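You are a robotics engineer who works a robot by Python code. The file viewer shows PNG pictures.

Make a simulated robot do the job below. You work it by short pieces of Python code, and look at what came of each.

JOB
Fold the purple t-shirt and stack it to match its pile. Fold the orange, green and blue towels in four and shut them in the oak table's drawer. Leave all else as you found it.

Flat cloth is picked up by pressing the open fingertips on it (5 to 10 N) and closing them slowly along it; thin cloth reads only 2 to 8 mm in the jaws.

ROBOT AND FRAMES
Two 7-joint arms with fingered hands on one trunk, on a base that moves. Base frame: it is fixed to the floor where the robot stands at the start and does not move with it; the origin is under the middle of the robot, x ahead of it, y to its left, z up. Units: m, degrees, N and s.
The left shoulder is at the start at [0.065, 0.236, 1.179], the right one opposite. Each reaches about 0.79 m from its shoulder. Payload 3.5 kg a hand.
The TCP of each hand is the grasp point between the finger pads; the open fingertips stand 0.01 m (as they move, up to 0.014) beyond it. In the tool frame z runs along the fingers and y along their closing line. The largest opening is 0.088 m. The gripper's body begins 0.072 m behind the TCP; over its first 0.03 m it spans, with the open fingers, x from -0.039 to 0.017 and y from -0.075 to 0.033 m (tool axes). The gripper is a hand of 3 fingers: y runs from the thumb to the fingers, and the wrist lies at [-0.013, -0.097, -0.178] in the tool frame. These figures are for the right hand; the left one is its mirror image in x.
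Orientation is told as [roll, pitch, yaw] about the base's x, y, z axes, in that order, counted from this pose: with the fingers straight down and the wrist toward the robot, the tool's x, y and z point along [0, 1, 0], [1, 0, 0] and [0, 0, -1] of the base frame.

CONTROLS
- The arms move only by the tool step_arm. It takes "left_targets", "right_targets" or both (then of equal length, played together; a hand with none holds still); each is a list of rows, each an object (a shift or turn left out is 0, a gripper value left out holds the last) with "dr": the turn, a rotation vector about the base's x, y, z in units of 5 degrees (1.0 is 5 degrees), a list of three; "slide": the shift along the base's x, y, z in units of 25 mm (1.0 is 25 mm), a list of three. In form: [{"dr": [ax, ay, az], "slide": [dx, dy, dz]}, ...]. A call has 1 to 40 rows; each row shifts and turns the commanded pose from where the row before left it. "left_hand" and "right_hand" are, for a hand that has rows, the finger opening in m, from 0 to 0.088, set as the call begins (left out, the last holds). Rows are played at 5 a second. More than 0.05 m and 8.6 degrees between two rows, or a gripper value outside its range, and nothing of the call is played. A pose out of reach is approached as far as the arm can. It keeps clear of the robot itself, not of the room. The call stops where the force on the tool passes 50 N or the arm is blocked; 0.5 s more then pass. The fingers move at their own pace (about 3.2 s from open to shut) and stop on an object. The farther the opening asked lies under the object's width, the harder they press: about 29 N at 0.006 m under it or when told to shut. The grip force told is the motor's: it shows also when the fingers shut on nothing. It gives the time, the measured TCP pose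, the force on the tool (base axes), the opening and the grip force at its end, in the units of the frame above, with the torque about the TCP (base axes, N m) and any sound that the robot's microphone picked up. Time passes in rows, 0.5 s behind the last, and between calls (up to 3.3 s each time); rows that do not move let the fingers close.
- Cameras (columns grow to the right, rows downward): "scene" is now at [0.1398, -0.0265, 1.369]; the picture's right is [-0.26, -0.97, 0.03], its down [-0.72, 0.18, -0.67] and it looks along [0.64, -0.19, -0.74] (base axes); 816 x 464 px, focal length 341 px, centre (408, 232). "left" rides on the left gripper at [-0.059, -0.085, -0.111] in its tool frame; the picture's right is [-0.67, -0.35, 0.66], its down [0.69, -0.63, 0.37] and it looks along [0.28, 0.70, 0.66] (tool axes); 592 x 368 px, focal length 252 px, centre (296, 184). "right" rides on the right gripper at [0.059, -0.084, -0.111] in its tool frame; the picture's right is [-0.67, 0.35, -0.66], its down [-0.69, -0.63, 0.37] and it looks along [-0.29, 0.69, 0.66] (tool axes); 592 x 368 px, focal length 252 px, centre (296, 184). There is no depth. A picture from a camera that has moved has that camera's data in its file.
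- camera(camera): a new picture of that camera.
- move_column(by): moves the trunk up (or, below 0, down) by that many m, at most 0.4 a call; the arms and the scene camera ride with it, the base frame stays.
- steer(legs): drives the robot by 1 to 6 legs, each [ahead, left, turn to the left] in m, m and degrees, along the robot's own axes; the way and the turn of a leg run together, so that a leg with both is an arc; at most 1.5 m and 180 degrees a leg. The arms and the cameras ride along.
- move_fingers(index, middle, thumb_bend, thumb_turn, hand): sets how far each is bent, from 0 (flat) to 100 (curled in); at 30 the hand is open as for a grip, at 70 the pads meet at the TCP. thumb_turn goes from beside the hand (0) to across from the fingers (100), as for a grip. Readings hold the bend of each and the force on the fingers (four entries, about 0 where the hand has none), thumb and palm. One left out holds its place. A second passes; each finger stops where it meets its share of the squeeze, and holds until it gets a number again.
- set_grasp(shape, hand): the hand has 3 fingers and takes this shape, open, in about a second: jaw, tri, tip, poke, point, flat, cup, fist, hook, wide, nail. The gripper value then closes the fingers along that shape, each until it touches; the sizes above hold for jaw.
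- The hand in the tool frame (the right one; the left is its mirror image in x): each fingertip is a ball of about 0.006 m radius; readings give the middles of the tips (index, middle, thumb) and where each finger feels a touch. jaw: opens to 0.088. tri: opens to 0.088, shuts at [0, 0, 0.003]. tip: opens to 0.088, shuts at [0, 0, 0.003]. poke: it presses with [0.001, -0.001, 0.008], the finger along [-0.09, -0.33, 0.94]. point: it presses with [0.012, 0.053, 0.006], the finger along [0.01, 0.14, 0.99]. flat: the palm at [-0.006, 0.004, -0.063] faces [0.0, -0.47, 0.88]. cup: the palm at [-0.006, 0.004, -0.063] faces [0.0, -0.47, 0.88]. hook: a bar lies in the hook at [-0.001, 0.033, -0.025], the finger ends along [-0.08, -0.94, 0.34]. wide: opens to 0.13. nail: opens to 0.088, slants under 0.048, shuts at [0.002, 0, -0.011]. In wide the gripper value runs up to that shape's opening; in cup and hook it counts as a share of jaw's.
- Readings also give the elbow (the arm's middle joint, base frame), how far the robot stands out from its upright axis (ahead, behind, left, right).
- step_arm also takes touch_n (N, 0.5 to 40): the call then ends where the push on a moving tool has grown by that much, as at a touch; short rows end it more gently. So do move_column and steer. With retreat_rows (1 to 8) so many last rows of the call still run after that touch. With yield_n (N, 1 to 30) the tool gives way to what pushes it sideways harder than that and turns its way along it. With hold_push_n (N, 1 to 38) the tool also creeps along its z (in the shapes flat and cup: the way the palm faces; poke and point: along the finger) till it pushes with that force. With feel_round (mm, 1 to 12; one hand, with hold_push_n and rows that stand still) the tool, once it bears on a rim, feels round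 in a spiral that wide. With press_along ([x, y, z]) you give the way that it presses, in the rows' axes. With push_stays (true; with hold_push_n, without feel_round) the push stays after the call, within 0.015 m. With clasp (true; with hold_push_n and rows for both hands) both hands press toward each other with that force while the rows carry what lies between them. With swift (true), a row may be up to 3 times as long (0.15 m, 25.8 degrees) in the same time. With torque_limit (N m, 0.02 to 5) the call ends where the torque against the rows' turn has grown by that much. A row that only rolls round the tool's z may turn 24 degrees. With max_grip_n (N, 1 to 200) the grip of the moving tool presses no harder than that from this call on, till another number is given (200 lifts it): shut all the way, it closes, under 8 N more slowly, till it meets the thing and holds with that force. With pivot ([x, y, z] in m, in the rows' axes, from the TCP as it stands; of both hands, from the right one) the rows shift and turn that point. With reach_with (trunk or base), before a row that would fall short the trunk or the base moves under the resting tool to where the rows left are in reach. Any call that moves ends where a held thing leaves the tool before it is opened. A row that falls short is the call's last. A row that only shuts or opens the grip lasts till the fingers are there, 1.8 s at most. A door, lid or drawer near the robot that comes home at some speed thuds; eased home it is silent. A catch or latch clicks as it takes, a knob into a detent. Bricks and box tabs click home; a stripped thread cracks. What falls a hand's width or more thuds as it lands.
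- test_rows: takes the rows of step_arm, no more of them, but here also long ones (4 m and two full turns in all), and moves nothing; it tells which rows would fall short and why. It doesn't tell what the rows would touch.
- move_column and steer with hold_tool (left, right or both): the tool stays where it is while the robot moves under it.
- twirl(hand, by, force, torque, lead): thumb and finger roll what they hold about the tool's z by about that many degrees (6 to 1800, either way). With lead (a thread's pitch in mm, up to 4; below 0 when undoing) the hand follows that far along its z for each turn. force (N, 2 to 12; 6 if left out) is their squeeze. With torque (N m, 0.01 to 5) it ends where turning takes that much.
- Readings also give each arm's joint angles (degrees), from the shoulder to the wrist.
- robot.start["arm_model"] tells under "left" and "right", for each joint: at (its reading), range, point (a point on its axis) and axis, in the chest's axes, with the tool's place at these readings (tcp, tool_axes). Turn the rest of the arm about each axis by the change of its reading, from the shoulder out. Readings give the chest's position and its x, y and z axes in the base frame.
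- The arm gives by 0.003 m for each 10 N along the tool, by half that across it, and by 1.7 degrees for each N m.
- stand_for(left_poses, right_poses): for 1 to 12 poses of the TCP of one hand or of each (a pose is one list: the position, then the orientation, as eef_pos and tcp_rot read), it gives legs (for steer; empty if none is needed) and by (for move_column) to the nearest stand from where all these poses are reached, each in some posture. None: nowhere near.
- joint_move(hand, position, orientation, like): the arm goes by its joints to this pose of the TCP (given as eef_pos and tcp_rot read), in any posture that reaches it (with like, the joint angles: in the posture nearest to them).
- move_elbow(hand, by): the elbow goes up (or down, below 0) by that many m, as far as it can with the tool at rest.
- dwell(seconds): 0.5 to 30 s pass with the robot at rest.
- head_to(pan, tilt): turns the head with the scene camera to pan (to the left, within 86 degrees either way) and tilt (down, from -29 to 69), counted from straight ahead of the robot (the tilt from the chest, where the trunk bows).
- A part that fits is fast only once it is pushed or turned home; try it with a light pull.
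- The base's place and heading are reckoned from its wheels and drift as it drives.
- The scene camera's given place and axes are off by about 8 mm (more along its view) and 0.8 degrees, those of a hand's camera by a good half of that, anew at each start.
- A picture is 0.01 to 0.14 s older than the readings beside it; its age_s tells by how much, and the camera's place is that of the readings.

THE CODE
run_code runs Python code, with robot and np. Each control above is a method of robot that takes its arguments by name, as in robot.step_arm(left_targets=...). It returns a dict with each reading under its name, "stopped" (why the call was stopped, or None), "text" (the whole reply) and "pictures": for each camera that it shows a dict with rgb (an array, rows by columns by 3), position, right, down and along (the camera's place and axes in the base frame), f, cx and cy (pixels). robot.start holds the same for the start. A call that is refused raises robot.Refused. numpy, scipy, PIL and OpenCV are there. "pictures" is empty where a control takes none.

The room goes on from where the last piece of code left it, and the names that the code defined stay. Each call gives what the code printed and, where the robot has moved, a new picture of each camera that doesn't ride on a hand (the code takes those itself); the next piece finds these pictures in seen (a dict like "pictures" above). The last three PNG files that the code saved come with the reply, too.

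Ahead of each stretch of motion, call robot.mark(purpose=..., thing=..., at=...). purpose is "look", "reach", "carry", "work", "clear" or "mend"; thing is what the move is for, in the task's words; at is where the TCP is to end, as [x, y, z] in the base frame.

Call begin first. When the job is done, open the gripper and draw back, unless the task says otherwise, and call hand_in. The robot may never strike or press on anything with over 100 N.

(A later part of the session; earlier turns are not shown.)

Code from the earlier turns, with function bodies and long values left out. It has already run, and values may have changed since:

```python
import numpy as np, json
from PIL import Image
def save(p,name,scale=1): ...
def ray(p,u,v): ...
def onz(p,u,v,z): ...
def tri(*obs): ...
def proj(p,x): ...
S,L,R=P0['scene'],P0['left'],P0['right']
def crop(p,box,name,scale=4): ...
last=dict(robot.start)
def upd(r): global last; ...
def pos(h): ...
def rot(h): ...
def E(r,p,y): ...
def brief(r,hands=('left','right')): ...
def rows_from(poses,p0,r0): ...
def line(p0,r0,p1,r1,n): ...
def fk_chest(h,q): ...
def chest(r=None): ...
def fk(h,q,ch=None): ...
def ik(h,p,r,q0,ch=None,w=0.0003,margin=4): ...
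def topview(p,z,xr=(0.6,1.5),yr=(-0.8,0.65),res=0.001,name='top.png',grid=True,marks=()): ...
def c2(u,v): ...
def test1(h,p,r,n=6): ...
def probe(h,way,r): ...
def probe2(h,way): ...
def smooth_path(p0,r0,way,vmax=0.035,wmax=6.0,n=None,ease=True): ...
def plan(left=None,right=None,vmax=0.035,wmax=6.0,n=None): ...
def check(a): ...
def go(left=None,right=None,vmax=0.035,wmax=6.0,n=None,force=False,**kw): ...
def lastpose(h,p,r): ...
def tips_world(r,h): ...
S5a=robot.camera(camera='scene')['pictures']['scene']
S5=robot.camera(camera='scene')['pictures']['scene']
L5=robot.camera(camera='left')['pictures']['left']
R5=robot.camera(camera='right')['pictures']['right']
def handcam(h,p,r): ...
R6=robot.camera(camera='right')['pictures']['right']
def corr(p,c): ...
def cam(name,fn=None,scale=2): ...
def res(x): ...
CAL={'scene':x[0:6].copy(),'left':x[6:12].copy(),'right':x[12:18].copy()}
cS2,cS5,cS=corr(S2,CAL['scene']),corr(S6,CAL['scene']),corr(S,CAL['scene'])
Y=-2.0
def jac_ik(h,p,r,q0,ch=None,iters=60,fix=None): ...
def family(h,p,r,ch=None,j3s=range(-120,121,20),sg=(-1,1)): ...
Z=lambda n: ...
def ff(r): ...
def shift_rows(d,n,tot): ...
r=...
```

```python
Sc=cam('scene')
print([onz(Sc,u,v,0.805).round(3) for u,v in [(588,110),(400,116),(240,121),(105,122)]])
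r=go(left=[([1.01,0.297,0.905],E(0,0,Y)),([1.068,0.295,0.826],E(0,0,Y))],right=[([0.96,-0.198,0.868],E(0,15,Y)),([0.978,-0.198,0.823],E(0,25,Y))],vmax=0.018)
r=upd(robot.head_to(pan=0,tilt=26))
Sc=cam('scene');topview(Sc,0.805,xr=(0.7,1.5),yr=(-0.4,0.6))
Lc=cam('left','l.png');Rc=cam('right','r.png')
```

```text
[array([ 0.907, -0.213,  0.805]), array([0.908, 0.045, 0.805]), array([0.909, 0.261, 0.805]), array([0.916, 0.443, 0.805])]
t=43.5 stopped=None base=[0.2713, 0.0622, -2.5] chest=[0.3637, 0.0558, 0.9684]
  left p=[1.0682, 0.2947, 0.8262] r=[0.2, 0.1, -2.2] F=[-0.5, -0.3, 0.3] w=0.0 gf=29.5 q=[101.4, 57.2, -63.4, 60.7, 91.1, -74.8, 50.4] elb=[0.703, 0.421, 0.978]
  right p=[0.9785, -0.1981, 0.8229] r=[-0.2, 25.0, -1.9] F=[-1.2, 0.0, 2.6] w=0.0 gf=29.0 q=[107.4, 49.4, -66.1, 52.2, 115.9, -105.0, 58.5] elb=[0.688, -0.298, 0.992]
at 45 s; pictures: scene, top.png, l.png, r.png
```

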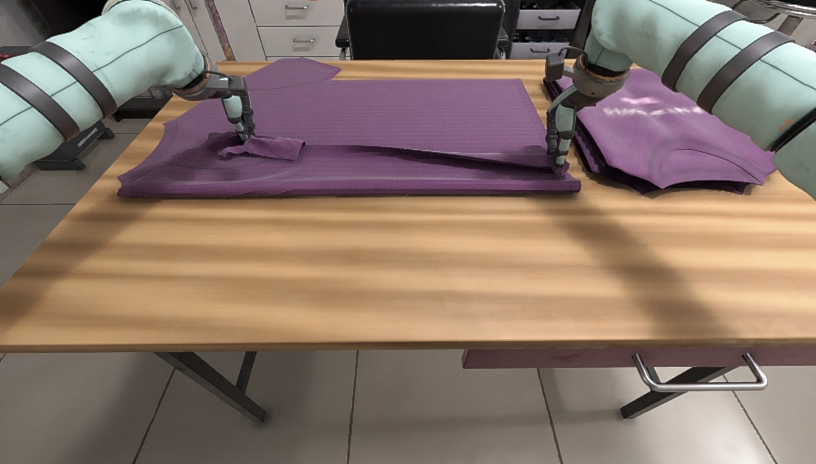

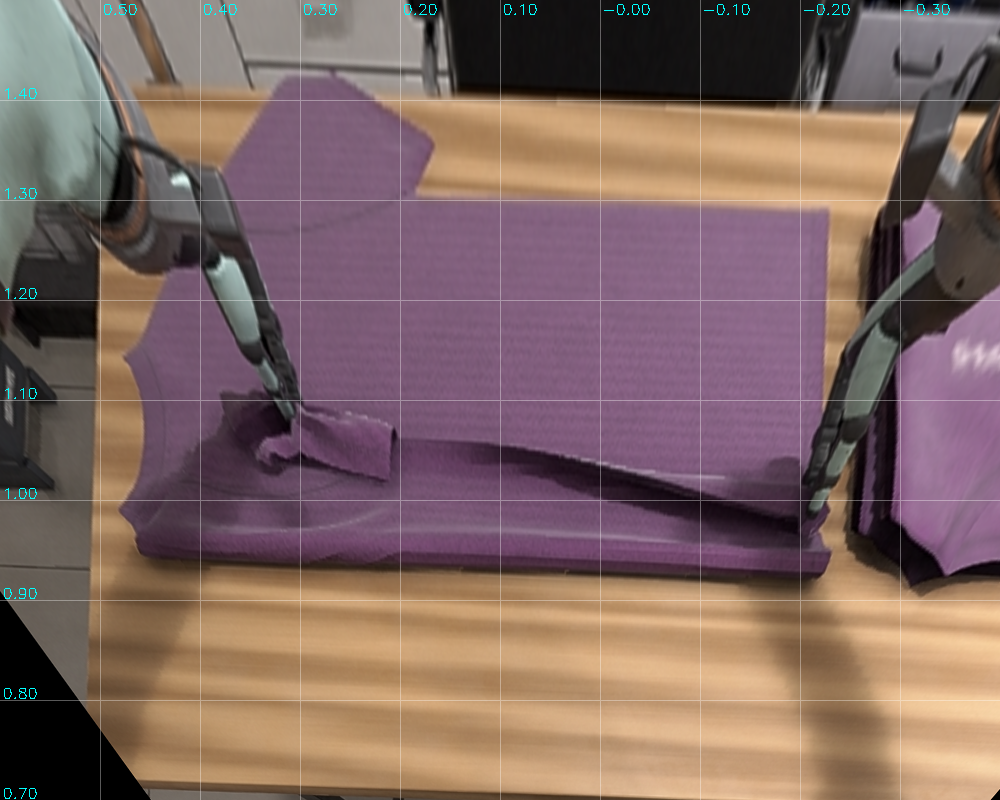

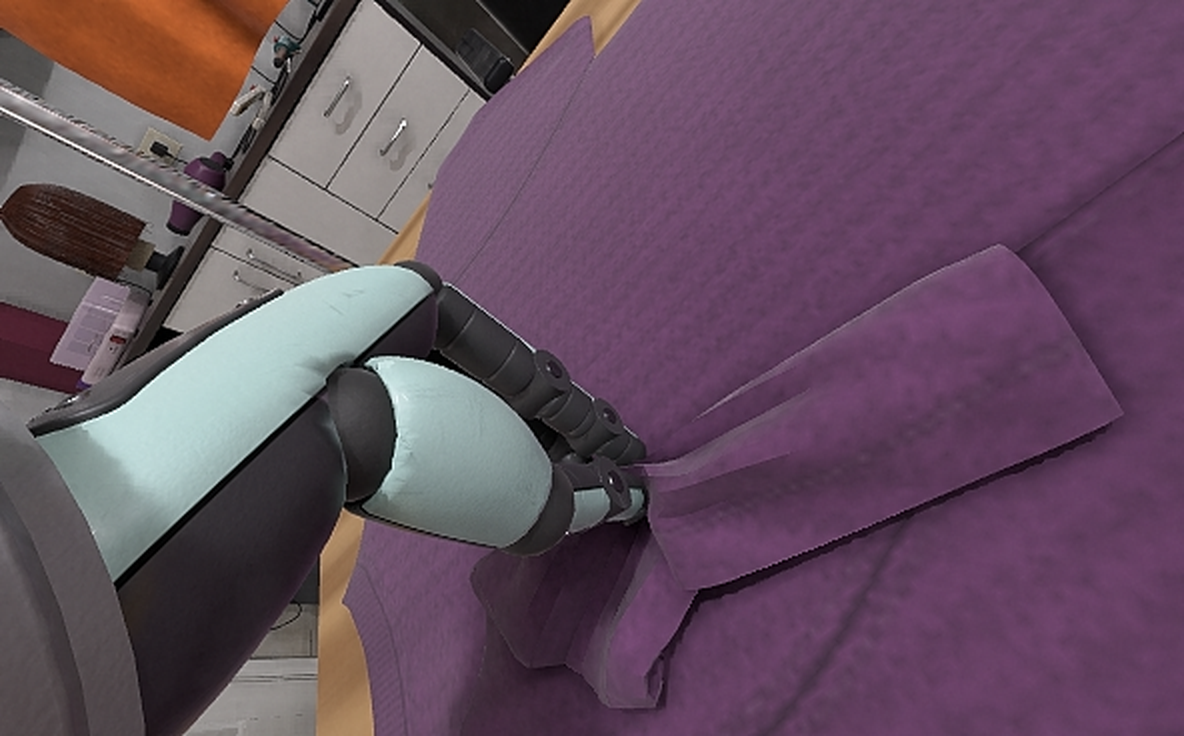

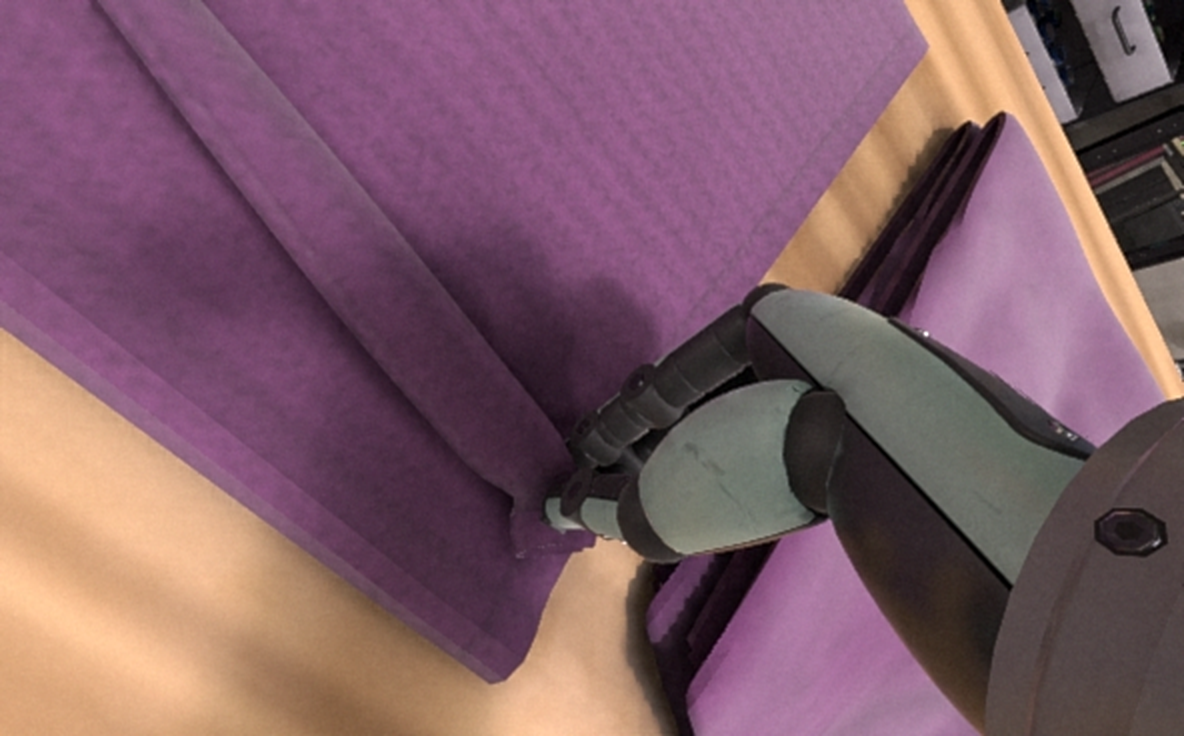

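```python
r=go(left=[([1.055,0.295,0.832],E(0,0,Y)),([1.042,0.295,0.824],E(0,0,Y))],right=[([0.966,-0.198,0.829],E(0,28,Y)),([0.954,-0.198,0.822],E(0,30,Y))],n=6)
Sc=cam('scene');topview(Sc,0.805,xr=(0.7,1.5),yr=(-0.4,0.6))
Rc=cam('right','r.png')
```

```text
t=46.3 stopped=None base=[0.2714, 0.0622, -2.5] chest=[0.3637, 0.056, 0.9684]
  left p=[1.0423, 0.2954, 0.8235] r=[-0.3, -0.4, -2.2] F=[0.5, -0.4, 1.0] w=0.0 gf=28.8 q=[99.0, 62.9, -63.4, 72.1, 89.9, -75.2, 57.2] elb=[0.687, 0.449, 0.978]
  right p=[0.9539, -0.1981, 0.8224] r=[-0.3, 30.0, -2.4] F=[0.9, 0.0, 1.2] w=0.0 gf=29.2 q=[107.2, 51.3, -67.0, 55.8, 122.0, -111.0, 63.6] elb=[0.684, -0.307, 0.993]
at 46 s; pictures: scene, top.png, r.png
```

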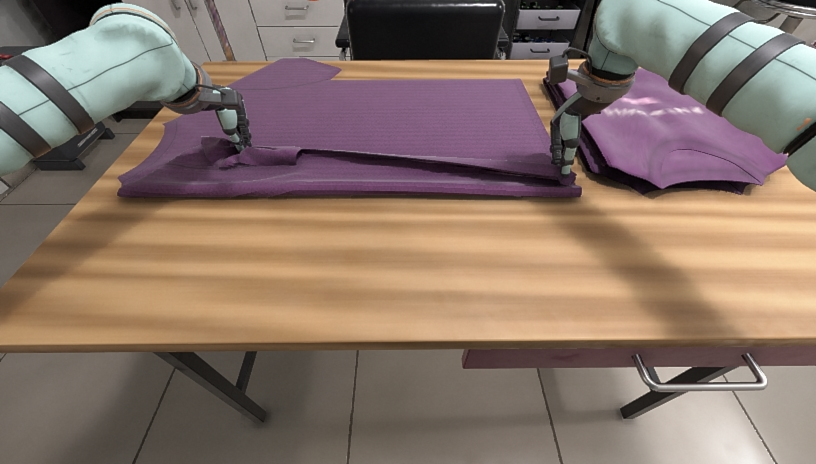

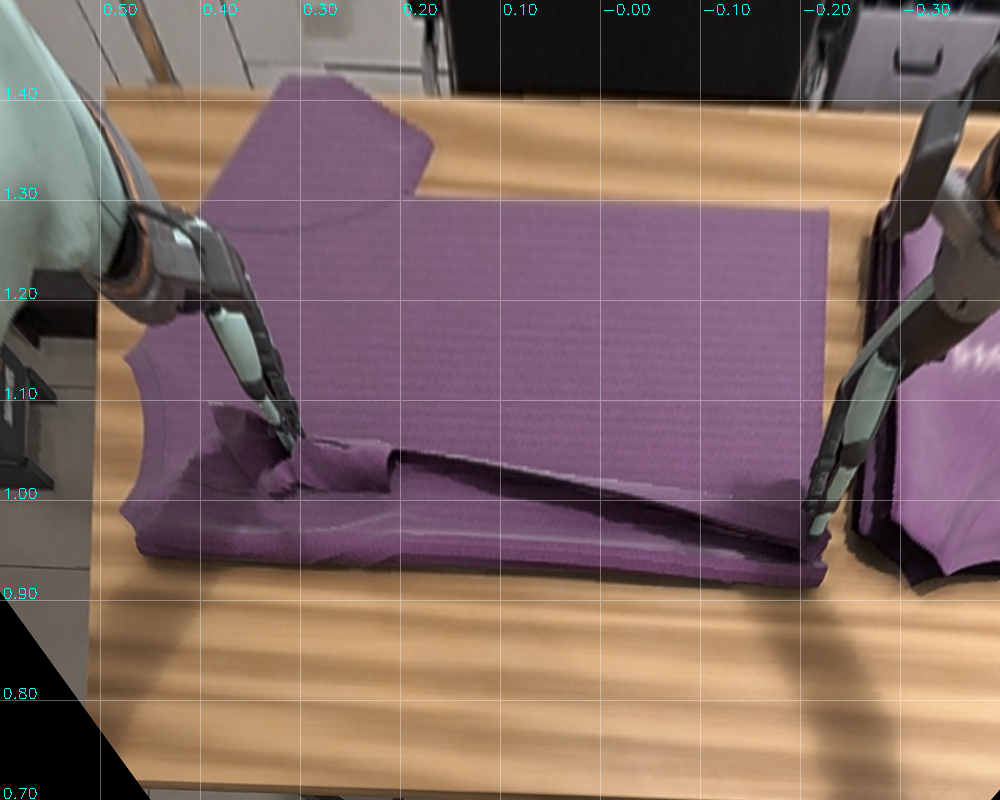

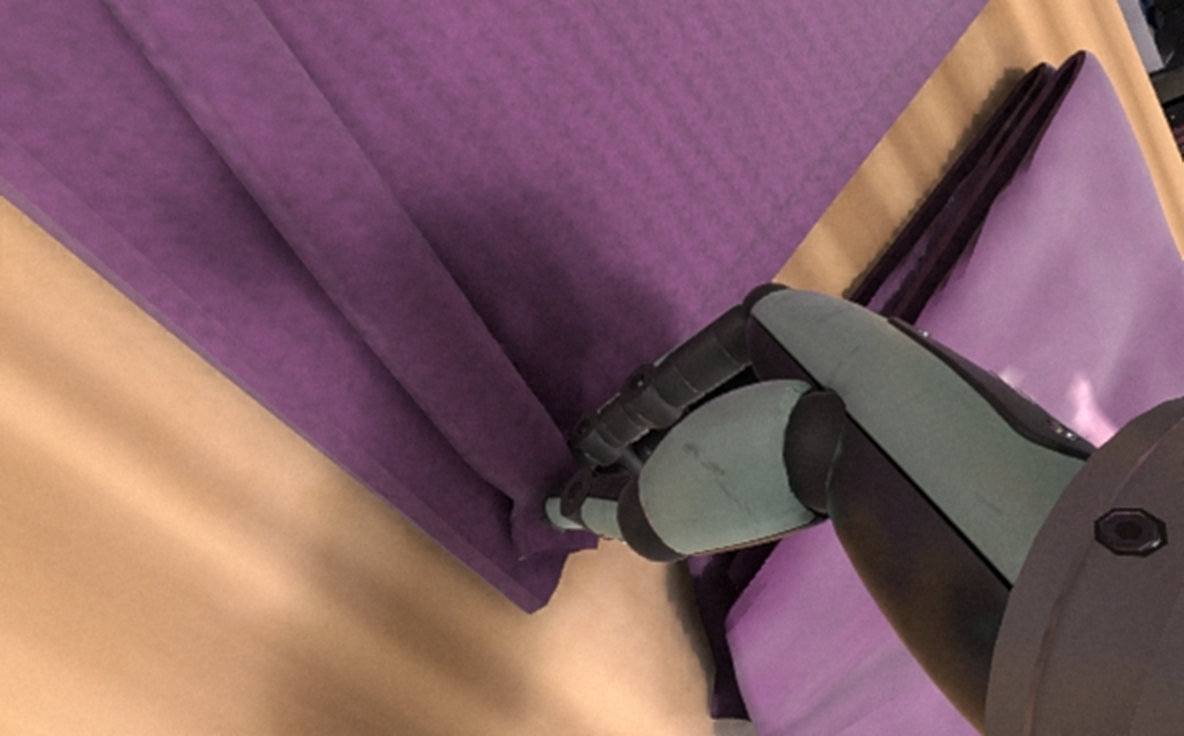

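```python
robot.mark(purpose='clear',thing='purple t-shirt',at=[0.968,-0.198,0.83])
r=upd(robot.step_arm(left_targets=shift_rows([0.012,0,0.002],5,6),right_targets=shift_rows([0.012,0,0.009],5,6),left_hand=0.025,right_hand=0.025));brief(r)
Lc=cam('left','l.png');Rc=cam('right','r.png')
```

```text
t=48.3 stopped=None base=[0.2713, 0.0622, -2.5] chest=[0.3639, 0.0559, 0.9683]
  left p=[1.0539, 0.2953, 0.825] r=[-0.3, -0.3, -2.2] F=[-0.8, -0.1, -0.7] w=0.0255 gf=0.1 q=[99.8, 60.7, -63.1, 67.6, 90.3, -75.0, 54.4] elb=[0.694, 0.438, 0.978]
  right p=[0.9653, -0.1991, 0.8313] r=[-0.3, 30.0, -2.4] F=[-1.4, -1.9, -0.2] w=0.0278 gf=0.1 q=[108.9, 48.4, -66.6, 49.2, 121.9, -112.3, 60.8] elb=[0.691, -0.291, 0.998]
at 49 s; pictures: scene, l.png, r.png
```

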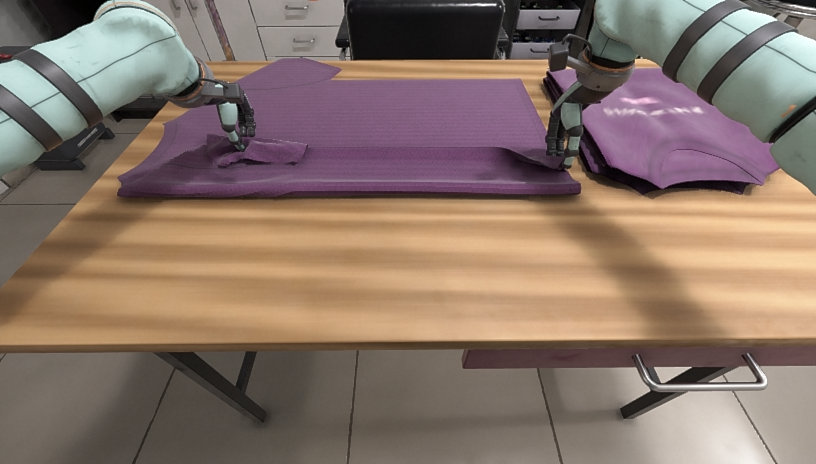

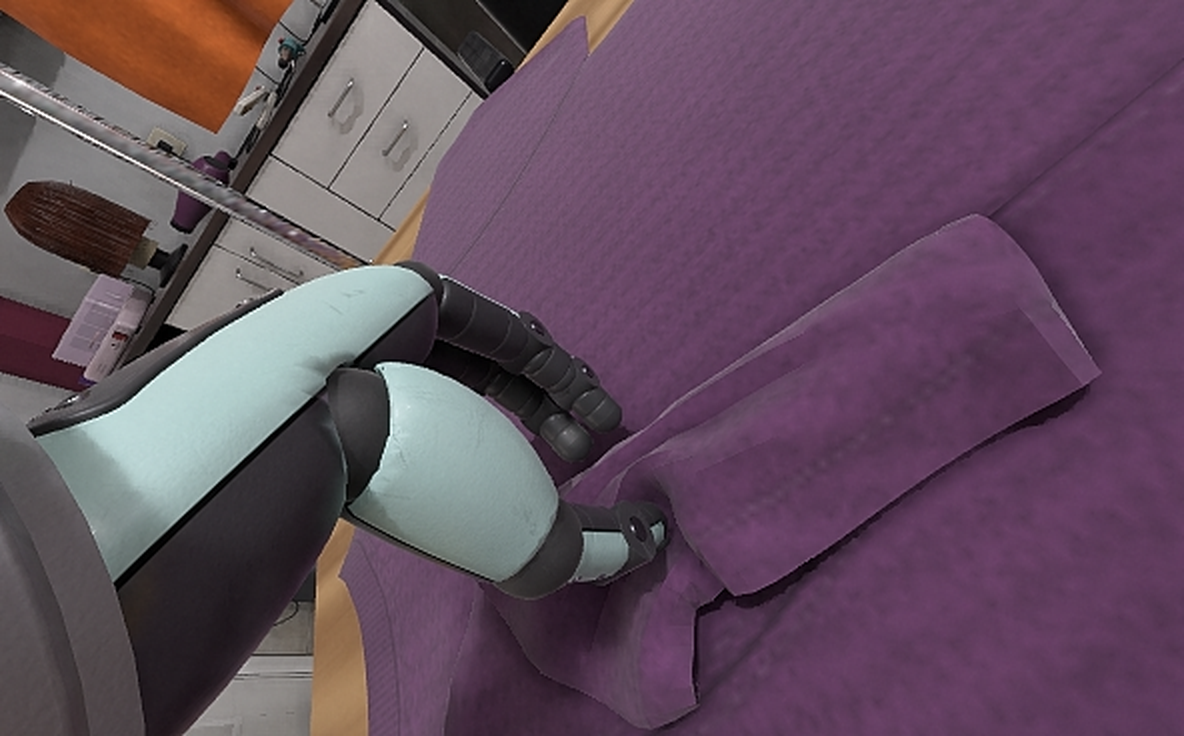

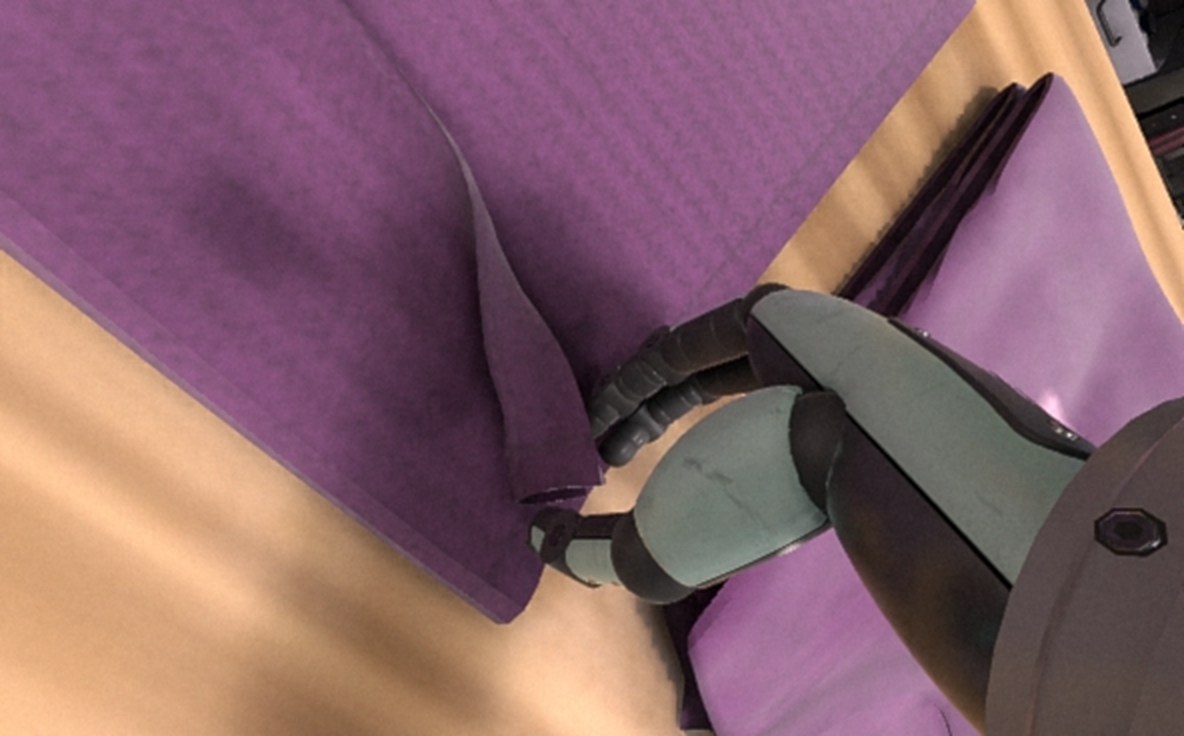

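```python
cR6=corr(R6,CAL['right'])
for uv in [(0,0),(30,0),(60,0),(0,20),(0,50),(0,110)]:
    print(uv,[(onz(cR6,*uv,z)-[0.2713,0.0622,0]).round(3).tolist() for z in (0.72,0.77,0.80)])
im=np.asarray(R6['rgb'])[0:130,0:150].astype(float);im=np.clip((im/110)**0.8*255,0,255).astype(np.uint8)
Image.fromarray(im).resize((900,780),Image.BICUBIC).save('c1.png')
Sc=cam('scene')
cS5a=corr(S5a,CAL['scene'])
print('drawer bl',tri((Sc,464,368),(cS5a,466,68.5),(corr(S5,CAL['scene']),461,277.5)))
print('plate',tri((cR6,74,92),(cS5a,482,238)),tri((cR6,132,18),(cS5a,342,238)),tri((cR6,41,109),(cS5a,516,250)),onz(cS5a,543.4,287,0.72),onz(cS5a,551,331,0.72))
print('edge',onz(Sc,400,343,0.802),onz(Sc,200,346,0.802),onz(Sc,800,338,0.802))
```

```text
(0, 0) [[0.093, 0.023, 0.72], [0.154, -0.032, 0.77], [0.191, -0.065, 0.8]]
(30, 0) [[0.12, 0.041, 0.72], [0.176, -0.017, 0.77], [0.21, -0.052, 0.8]]
(60, 0) [[0.148, 0.059, 0.72], [0.2, -0.002, 0.77], [0.231, -0.038, 0.8]]
(0, 20) [[0.112, -0.012, 0.72], [0.17, -0.061, 0.77], [0.204, -0.091, 0.8]]
(0, 50) [[0.138, -0.06, 0.72], [0.191, -0.101, 0.77], [0.223, -0.126, 0.8]]
(0, 110) [[0.183, -0.143, 0.72], [0.229, -0.171, 0.77], [0.256, -0.188, 0.8]]
drawer bl (array([ 0.72  , -0.0327,  0.678 ]), [0.0008, 0.0008, 0.0005])
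plate (array([ 0.5033, -0.0316,  0.7183]), [0.0016, 0.0016]) (array([0.5115, 0.1295, 0.7203]), [0.0024, 0.0024]) (array([ 0.4875, -0.069 ,  0.7217]), [0.0012, 0.0012]) [ 0.44305715 -0.09917378  0.72      ] [ 0.39292926 -0.10497785  0.72      ]
edge [0.70591329 0.05092168 0.802     ] [0.71182583 0.25862388 0.802     ] [ 0.69287777 -0.36882952  0.802     ]
at 49 s; pictures: c1.png
```

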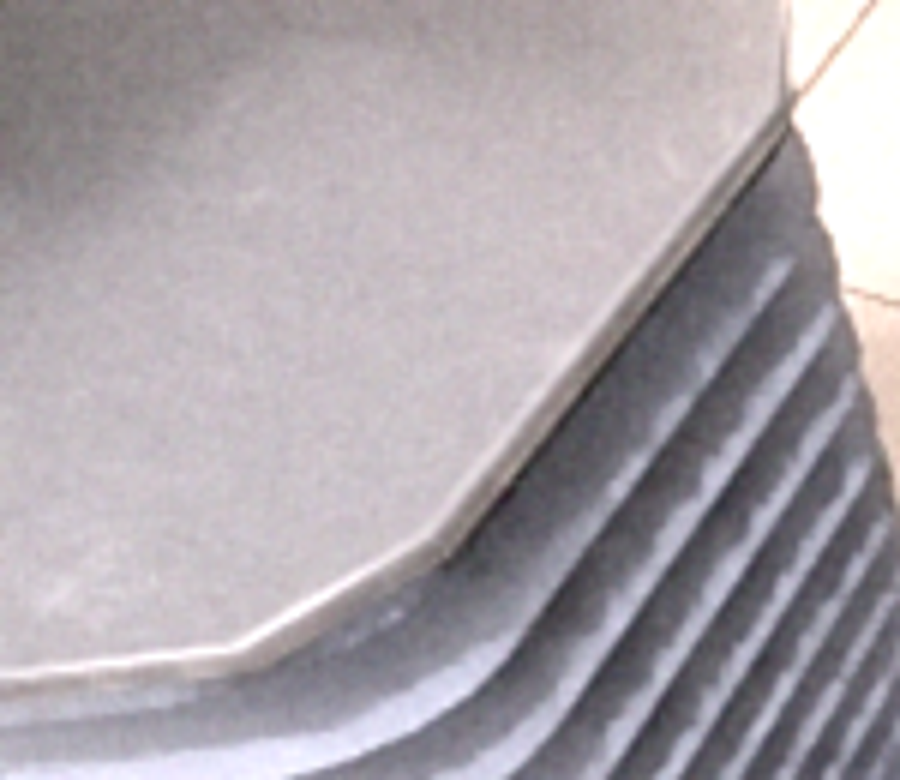

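```python
robot.mark(purpose='work',thing='purple t-shirt (smooth the near sleeve)',at=[1.135,0.29,0.828])
r=go(left=[([1.10,0.295,0.823],E(0,-4,Y)),([1.138,0.293,0.827],E(0,-14,Y)),([1.125,0.26,0.855],E(0,-10,Y)),([1.09,0.18,0.865],E(0,0,Y))],
     right=[([0.995,-0.20,0.845],E(0,20,Y)),([1.005,-0.24,0.88],E(0,8,Y)),([1.0,-0.305,0.885],E(0,0,Y))],vmax=0.018,left_hand=0.04,right_hand=0.04)
Sc=cam('scene');topview(Sc,0.805,xr=(0.7,1.5),yr=(-0.4,0.6))
Lc=cam('left','l.png');Rc=cam('right','r.png')
```

```text
t=52.6 stopped=None base=[0.2713, 0.0622, -2.5] chest=[0.3638, 0.0551, 0.9684]
  left p=[1.0903, 0.1799, 0.8653] r=[0.2, 0.0, -1.5] F=[-0.3, 1.1, 0.2] w=0.0385 gf=0.0 q=[111.7, 38.8, -64.0, 43.4, 88.9, -80.6, 55.0] elb=[0.732, 0.318, 1.0]
  right p=[0.9996, -0.3038, 0.8848] r=[0.2, 0.5, -1.7] F=[-0.1, -1.4, 0.2] w=0.04 gf=0.0 q=[102.1, 69.8, -60.1, 69.8, 100.4, -81.3, 47.4] elb=[0.627, -0.388, 1.005]
at 53 s; pictures: scene, top.png, l.png, r.png
```

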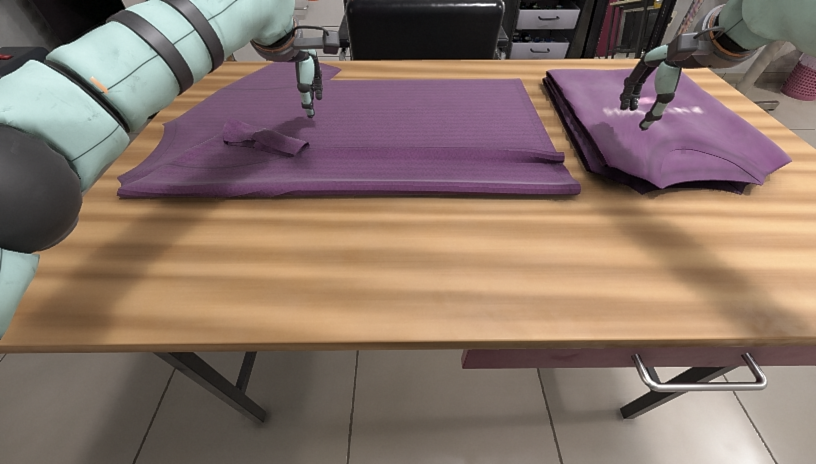

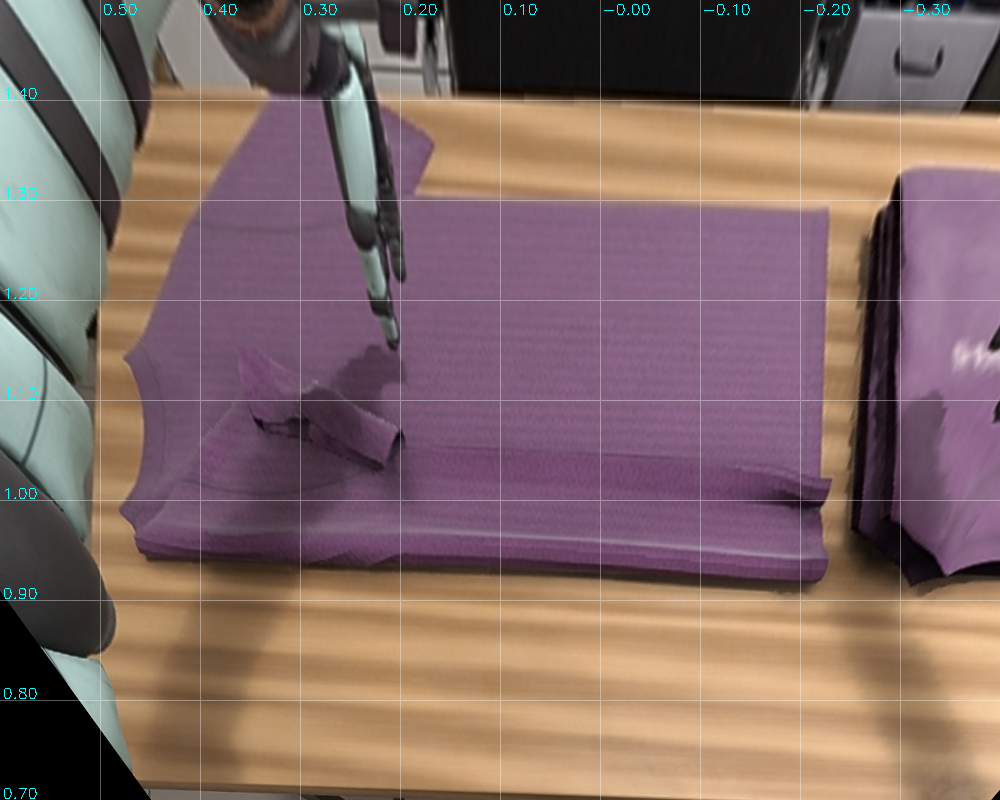

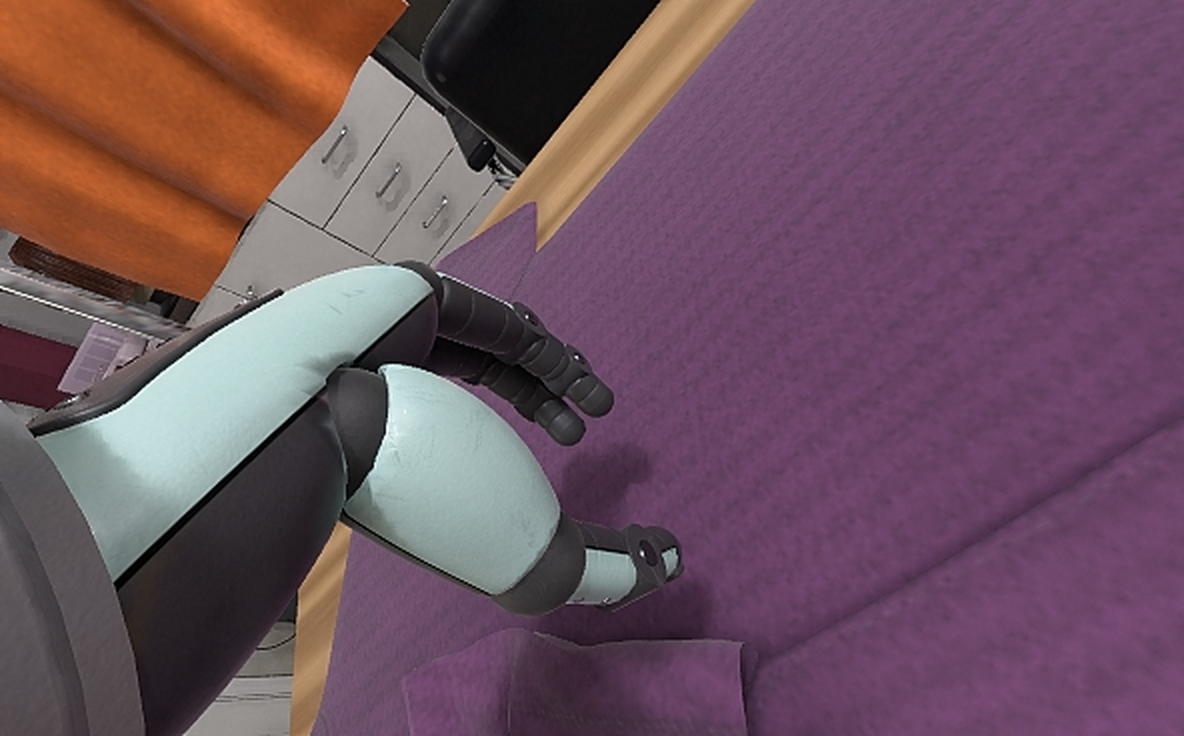

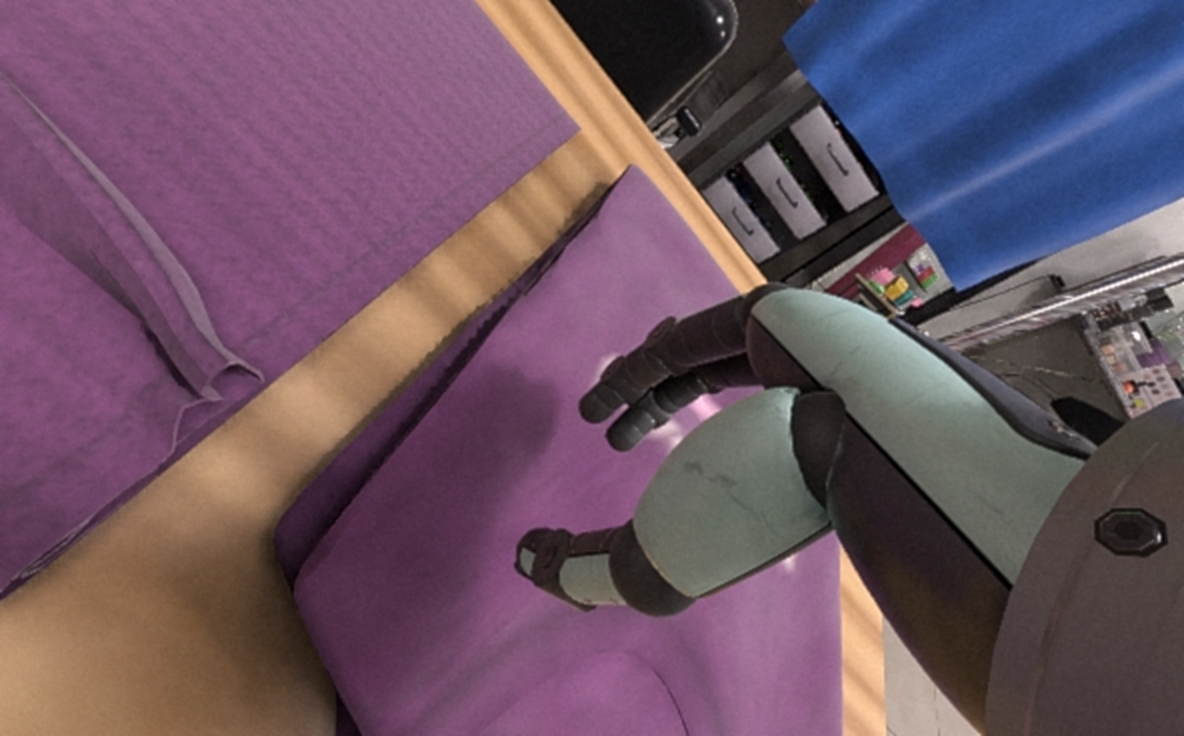

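```python
print('orange BR',tri((Lc,203,2),(cS2,*c2(627,299)),(corr(L,CAL['left']),238,73.5)))
print('orange BL',tri((corr(L5,CAL['left']),152,62),(cS2,*c2(423,290)),(corr(L,CAL['left']),196,125.5)))
print('orange TR',tri((cS2,*c2(630,76)),(corr(L,CAL['left']),166,6)),'TL',tri((cS2,*c2(402,74)),(corr(L,CAL['left']),120,79)))
print('blue BL',tri((Rc,392,20),(cS2,*c2(945,302)),(corr(R5,CAL['right']),406,16)))
print('blue BR',tri((Rc,477,146),(cS2,*c2(1161,303)),(corr(R5,CAL['right']),467.5,108)))
```

```text
orange BR (array([1.427 , 0.1262, 0.9253]), [0.0016, 0.0034, 0.0021])
orange BL (array([1.4384, 0.3927, 0.9332]), [0.0049, 0.0019, 0.0053])
orange TR (array([1.4444, 0.1095, 1.1961]), [0.0006, 0.0006]) TL (array([1.4349, 0.3773, 1.2012]), [0.0015, 0.0015])
blue BL (array([ 1.4167, -0.292 ,  0.9232]), [0.0008, 0.0004, 0.001])
blue BR (array([ 1.396 , -0.5628,  0.9295]), [0.0023, 0.0016, 0.0035])
at 53 s; pictures: none, as the robot has not moved
```

```python
def leg_to(x,y,hd=None):
    bx,by,bh=last['robot x, y, heading'];c,s=np.cos(np.radians(bh)),np.sin(np.radians(bh))
    d=np.array([x-bx,y-by]);return [float(c*d[0]+s*d[1]),float(-s*d[0]+c*d[1]),0.0 if hd is None else float(hd-bh)]
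robot.mark(purpose='reach',thing='purple t-shirt (far side)',at=[1.26,-0.205,0.885])
r=upd(robot.steer(legs=[leg_to(0.53,0.165)]));brief(r)
Sc=cam('scene');topview(Sc,0.805,xr=(0.7,1.5),yr=(-0.4,0.6))
Lc=cam('left','l.png');Rc=cam('right','r.png')
```

```text
t=55.3 stopped=None base=[0.5274, 0.1606, -2.7] chest=[0.6211, 0.1538, 0.9685]
  left p=[1.3465, 0.2793, 0.8665] r=[0.2, -0.1, -1.5] F=[-2.1, -0.9, -1.2] w=0.0385 gf=0.0 q=[111.7, 39.1, -64.0, 44.1, 88.9, -80.8, 55.5] elb=[0.989, 0.42, 1.0]
  right p=[1.2575, -0.2046, 0.8859] r=[0.2, 0.4, -1.6] F=[-0.4, 0.1, -0.5] w=0.04 gf=0.0 q=[102.2, 69.8, -60.1, 69.7, 100.5, -81.4, 47.4] elb=[0.885, -0.289, 1.006]
at 55 s; pictures: scene, top.png, l.png, r.png
```

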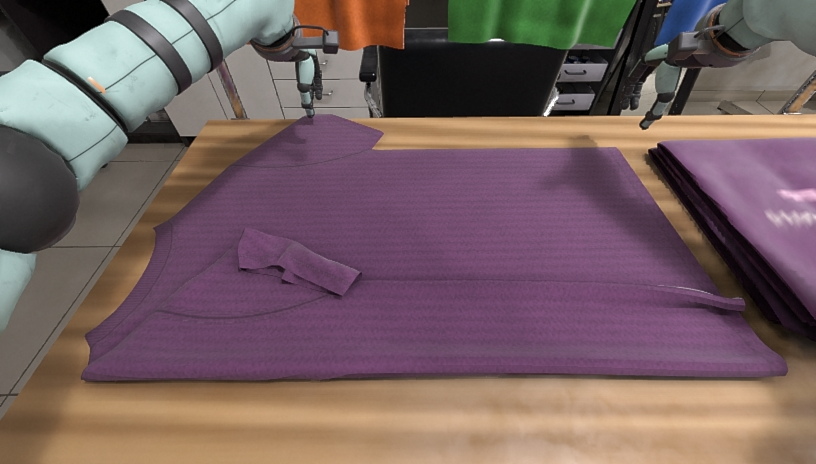

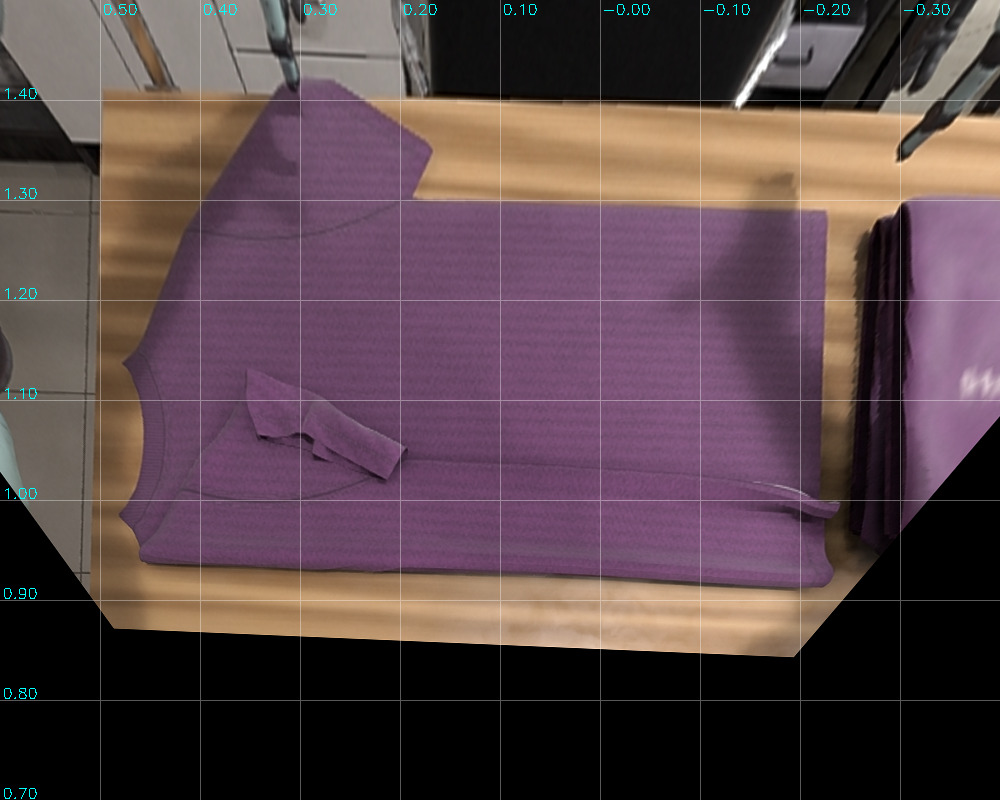

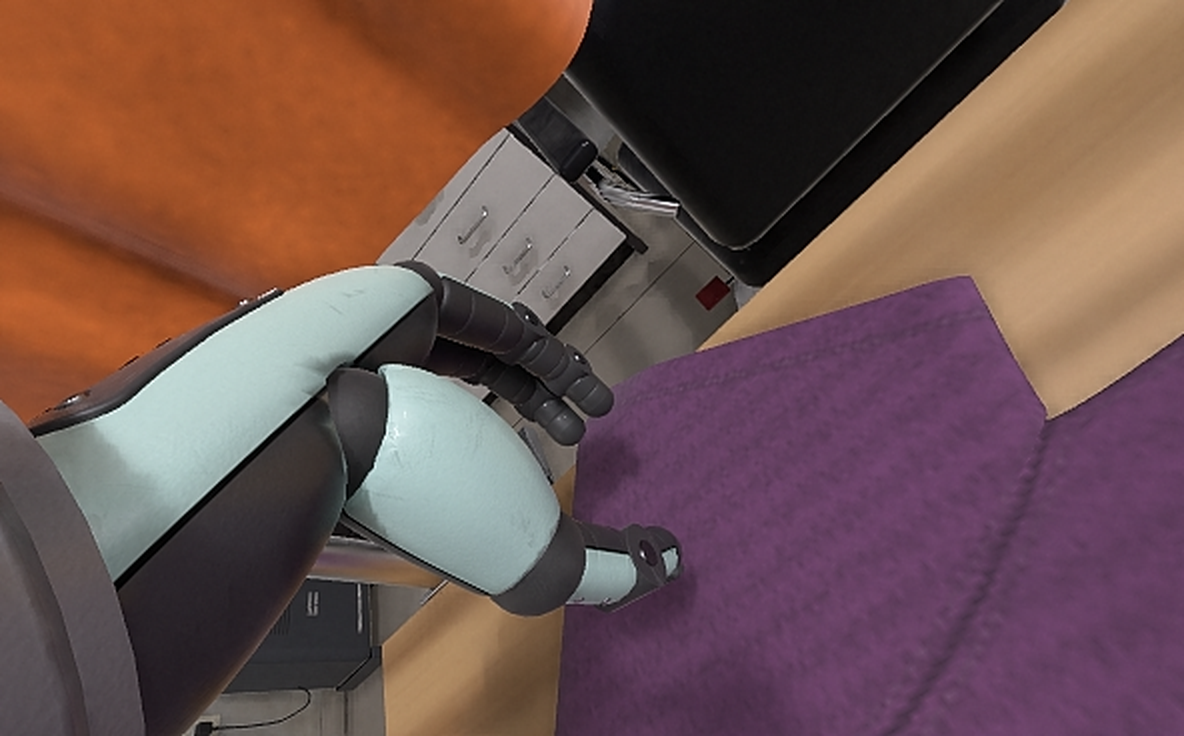

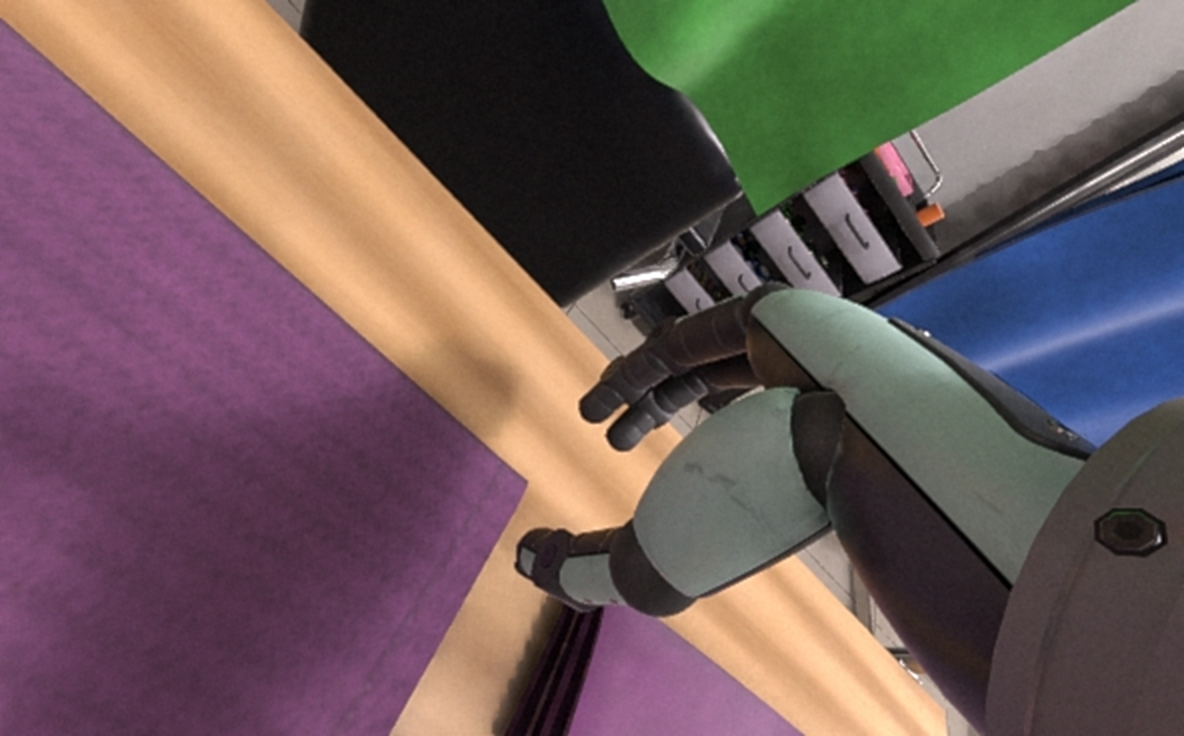

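```python
print(onz(Rc,263.5,241,0.804),onz(Lc,523,209,0.804),onz(Lc,349,175,0.802))
def pinch(dl=None,dr=None,op=0.03,npress=7,push=7):
    hs=[h for h,d in (('left',dl),('right',dr)) if d is not None]
    r=upd(robot.step_arm(**{h+'_targets':Z(npress) for h in hs},hold_push_n=push));brief(r,hs)
    if min(r[h+'_ft_force'][2] for h in hs)<push-2.5:
        r=upd(robot.step_arm(**{h+'_targets':Z(5) for h in hs},hold_push_n=push));brief(r,hs)
    n=max(3,int(round(op/0.088*16)))
    a={}
    for h,d in (('left',dl),('right',dr)):
        if d is not None: a[h+'_targets']=shift_rows(d,n,n+3);a[h+'_hand']=0
    r=upd(robot.step_arm(**a,hold_push_n=push));brief(r,hs);return r
a=plan(left=[([1.369,0.295,0.812],E(0,0,Y)),([1.32,0.293,0.87],E(0,0,Y)),([1.21,0.29,0.94],E(0,-8,Y)),([1.063,0.287,0.826],E(0,-25,Y))],right=[([1.264,-0.205,0.812],E(0,0,Y)),([1.2,-0.21,0.88],E(0,-10,Y)),([1.137,-0.212,0.823],E(0,-35,Y))],n=38);print(check(a))
robot.mark(purpose='reach',thing='purple t-shirt (far side)',at=[1.264,-0.205,0.811])
r=go(left=[([1.365,0.293,0.84],E(0,0,Y)),([1.369,0.295,0.815],E(0,0,Y))],right=[([1.264,-0.205,0.815],E(0,0,Y))],vmax=0.02,left_hand=0.032,right_hand=0.03)
robot.mark(purpose='work',thing='purple t-shirt (pinch the far side)',at=[1.25,-0.205,0.811])
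r=pinch([-0.014,0,0],[-0.013,0,0],0.03)
Lc=cam('left','l.png');Rc=cam('right','r.png')
```

```text
[ 1.29073176 -0.22519873  0.804     ] [1.30673989 0.18947176 0.804     ] [1.40836817 0.24741523 0.802     ]
left hand would fall short: row 37 (row 37: joint 4 at its end (1 is at the shoulder); short by 0.008 m and 1.0 degrees; the last pose is in reach with the trunk moved by -0.05 m; with reach_with the robot looks for a place from which the rows are in reach)
left fingertips at the last pose, as now bent (base frame): [[1.087, 0.282, 0.833], [1.089, 0.296, 0.834], [1.041, 0.288, 0.811]]
right fingertips at the last pose, as now bent (base frame): [[1.16, -0.208, 0.835], [1.16, -0.222, 0.835], [1.116, -0.211, 0.805]]
False
t=57.6 stopped=None base=[0.5273, 0.1606, -2.7] chest=[0.6215, 0.154, 0.9684]
  left p=[1.369, 0.2947, 0.8148] r=[0.2, 0.1, -2.0] F=[-1.2, -0.2, -0.4] w=0.0329 gf=0.0 q=[108.8, 33.3, -62.9, 30.4, 86.2, -71.4, 43.5] elb=[0.992, 0.394, 0.976]
  right p=[1.2642, -0.2044, 0.8142] r=[0.2, 0.1, -2.1] F=[-0.4, -0.4, 1.8] w=0.0285 gf=0.1 q=[94.5, 68.1, -60.5, 71.0, 93.0, -71.8, 47.3] elb=[0.885, -0.292, 0.973]
t=59.5 stopped=None base=[0.5273, 0.1606, -2.7] chest=[0.6198, 0.1537, 0.9686]
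  left p=[1.3687, 0.295, 0.8111] r=[0.2, -0.1, -1.9] F=[-0.5, -0.7, 8.3] w=0.03 gf=0.0 q=[108.4, 32.8, -62.7, 29.5, 85.9, -70.6, 42.8] elb=[0.993, 0.392, 0.974]
  right p=[1.2634, -0.2051, 0.8112] r=[0.2, 0.0, -2.1] F=[0.0, -0.5, 5.5] w=0.0303 gf=0.1 q=[94.1, 67.9, -60.5, 70.8, 92.7, -71.3, 47.0] elb=[0.886, -0.291, 0.971]
t=61.6 stopped=None base=[0.5273, 0.1606, -2.7] chest=[0.6195, 0.1543, 0.9686]
  left p=[1.3531, 0.2952, 0.8112] r=[0.2, 0.0, -2.0] F=[0.3, -1.9, 4.7] w=0.0 gf=28.7 q=[106.0, 38.6, -63.4, 42.8, 85.0, -73.9, 51.4] elb=[0.99, 0.425, 0.969]
  right p=[1.2508, -0.2048, 0.8111] r=[0.2, 0.0, -2.1] F=[0.8, -0.3, 6.3] w=0.0 gf=29.0 q=[92.9, 70.4, -60.4, 75.2, 92.4, -71.3, 49.4] elb=[0.876, -0.301, 0.973]
at 62 s; pictures: scene, l.png, r.png
```

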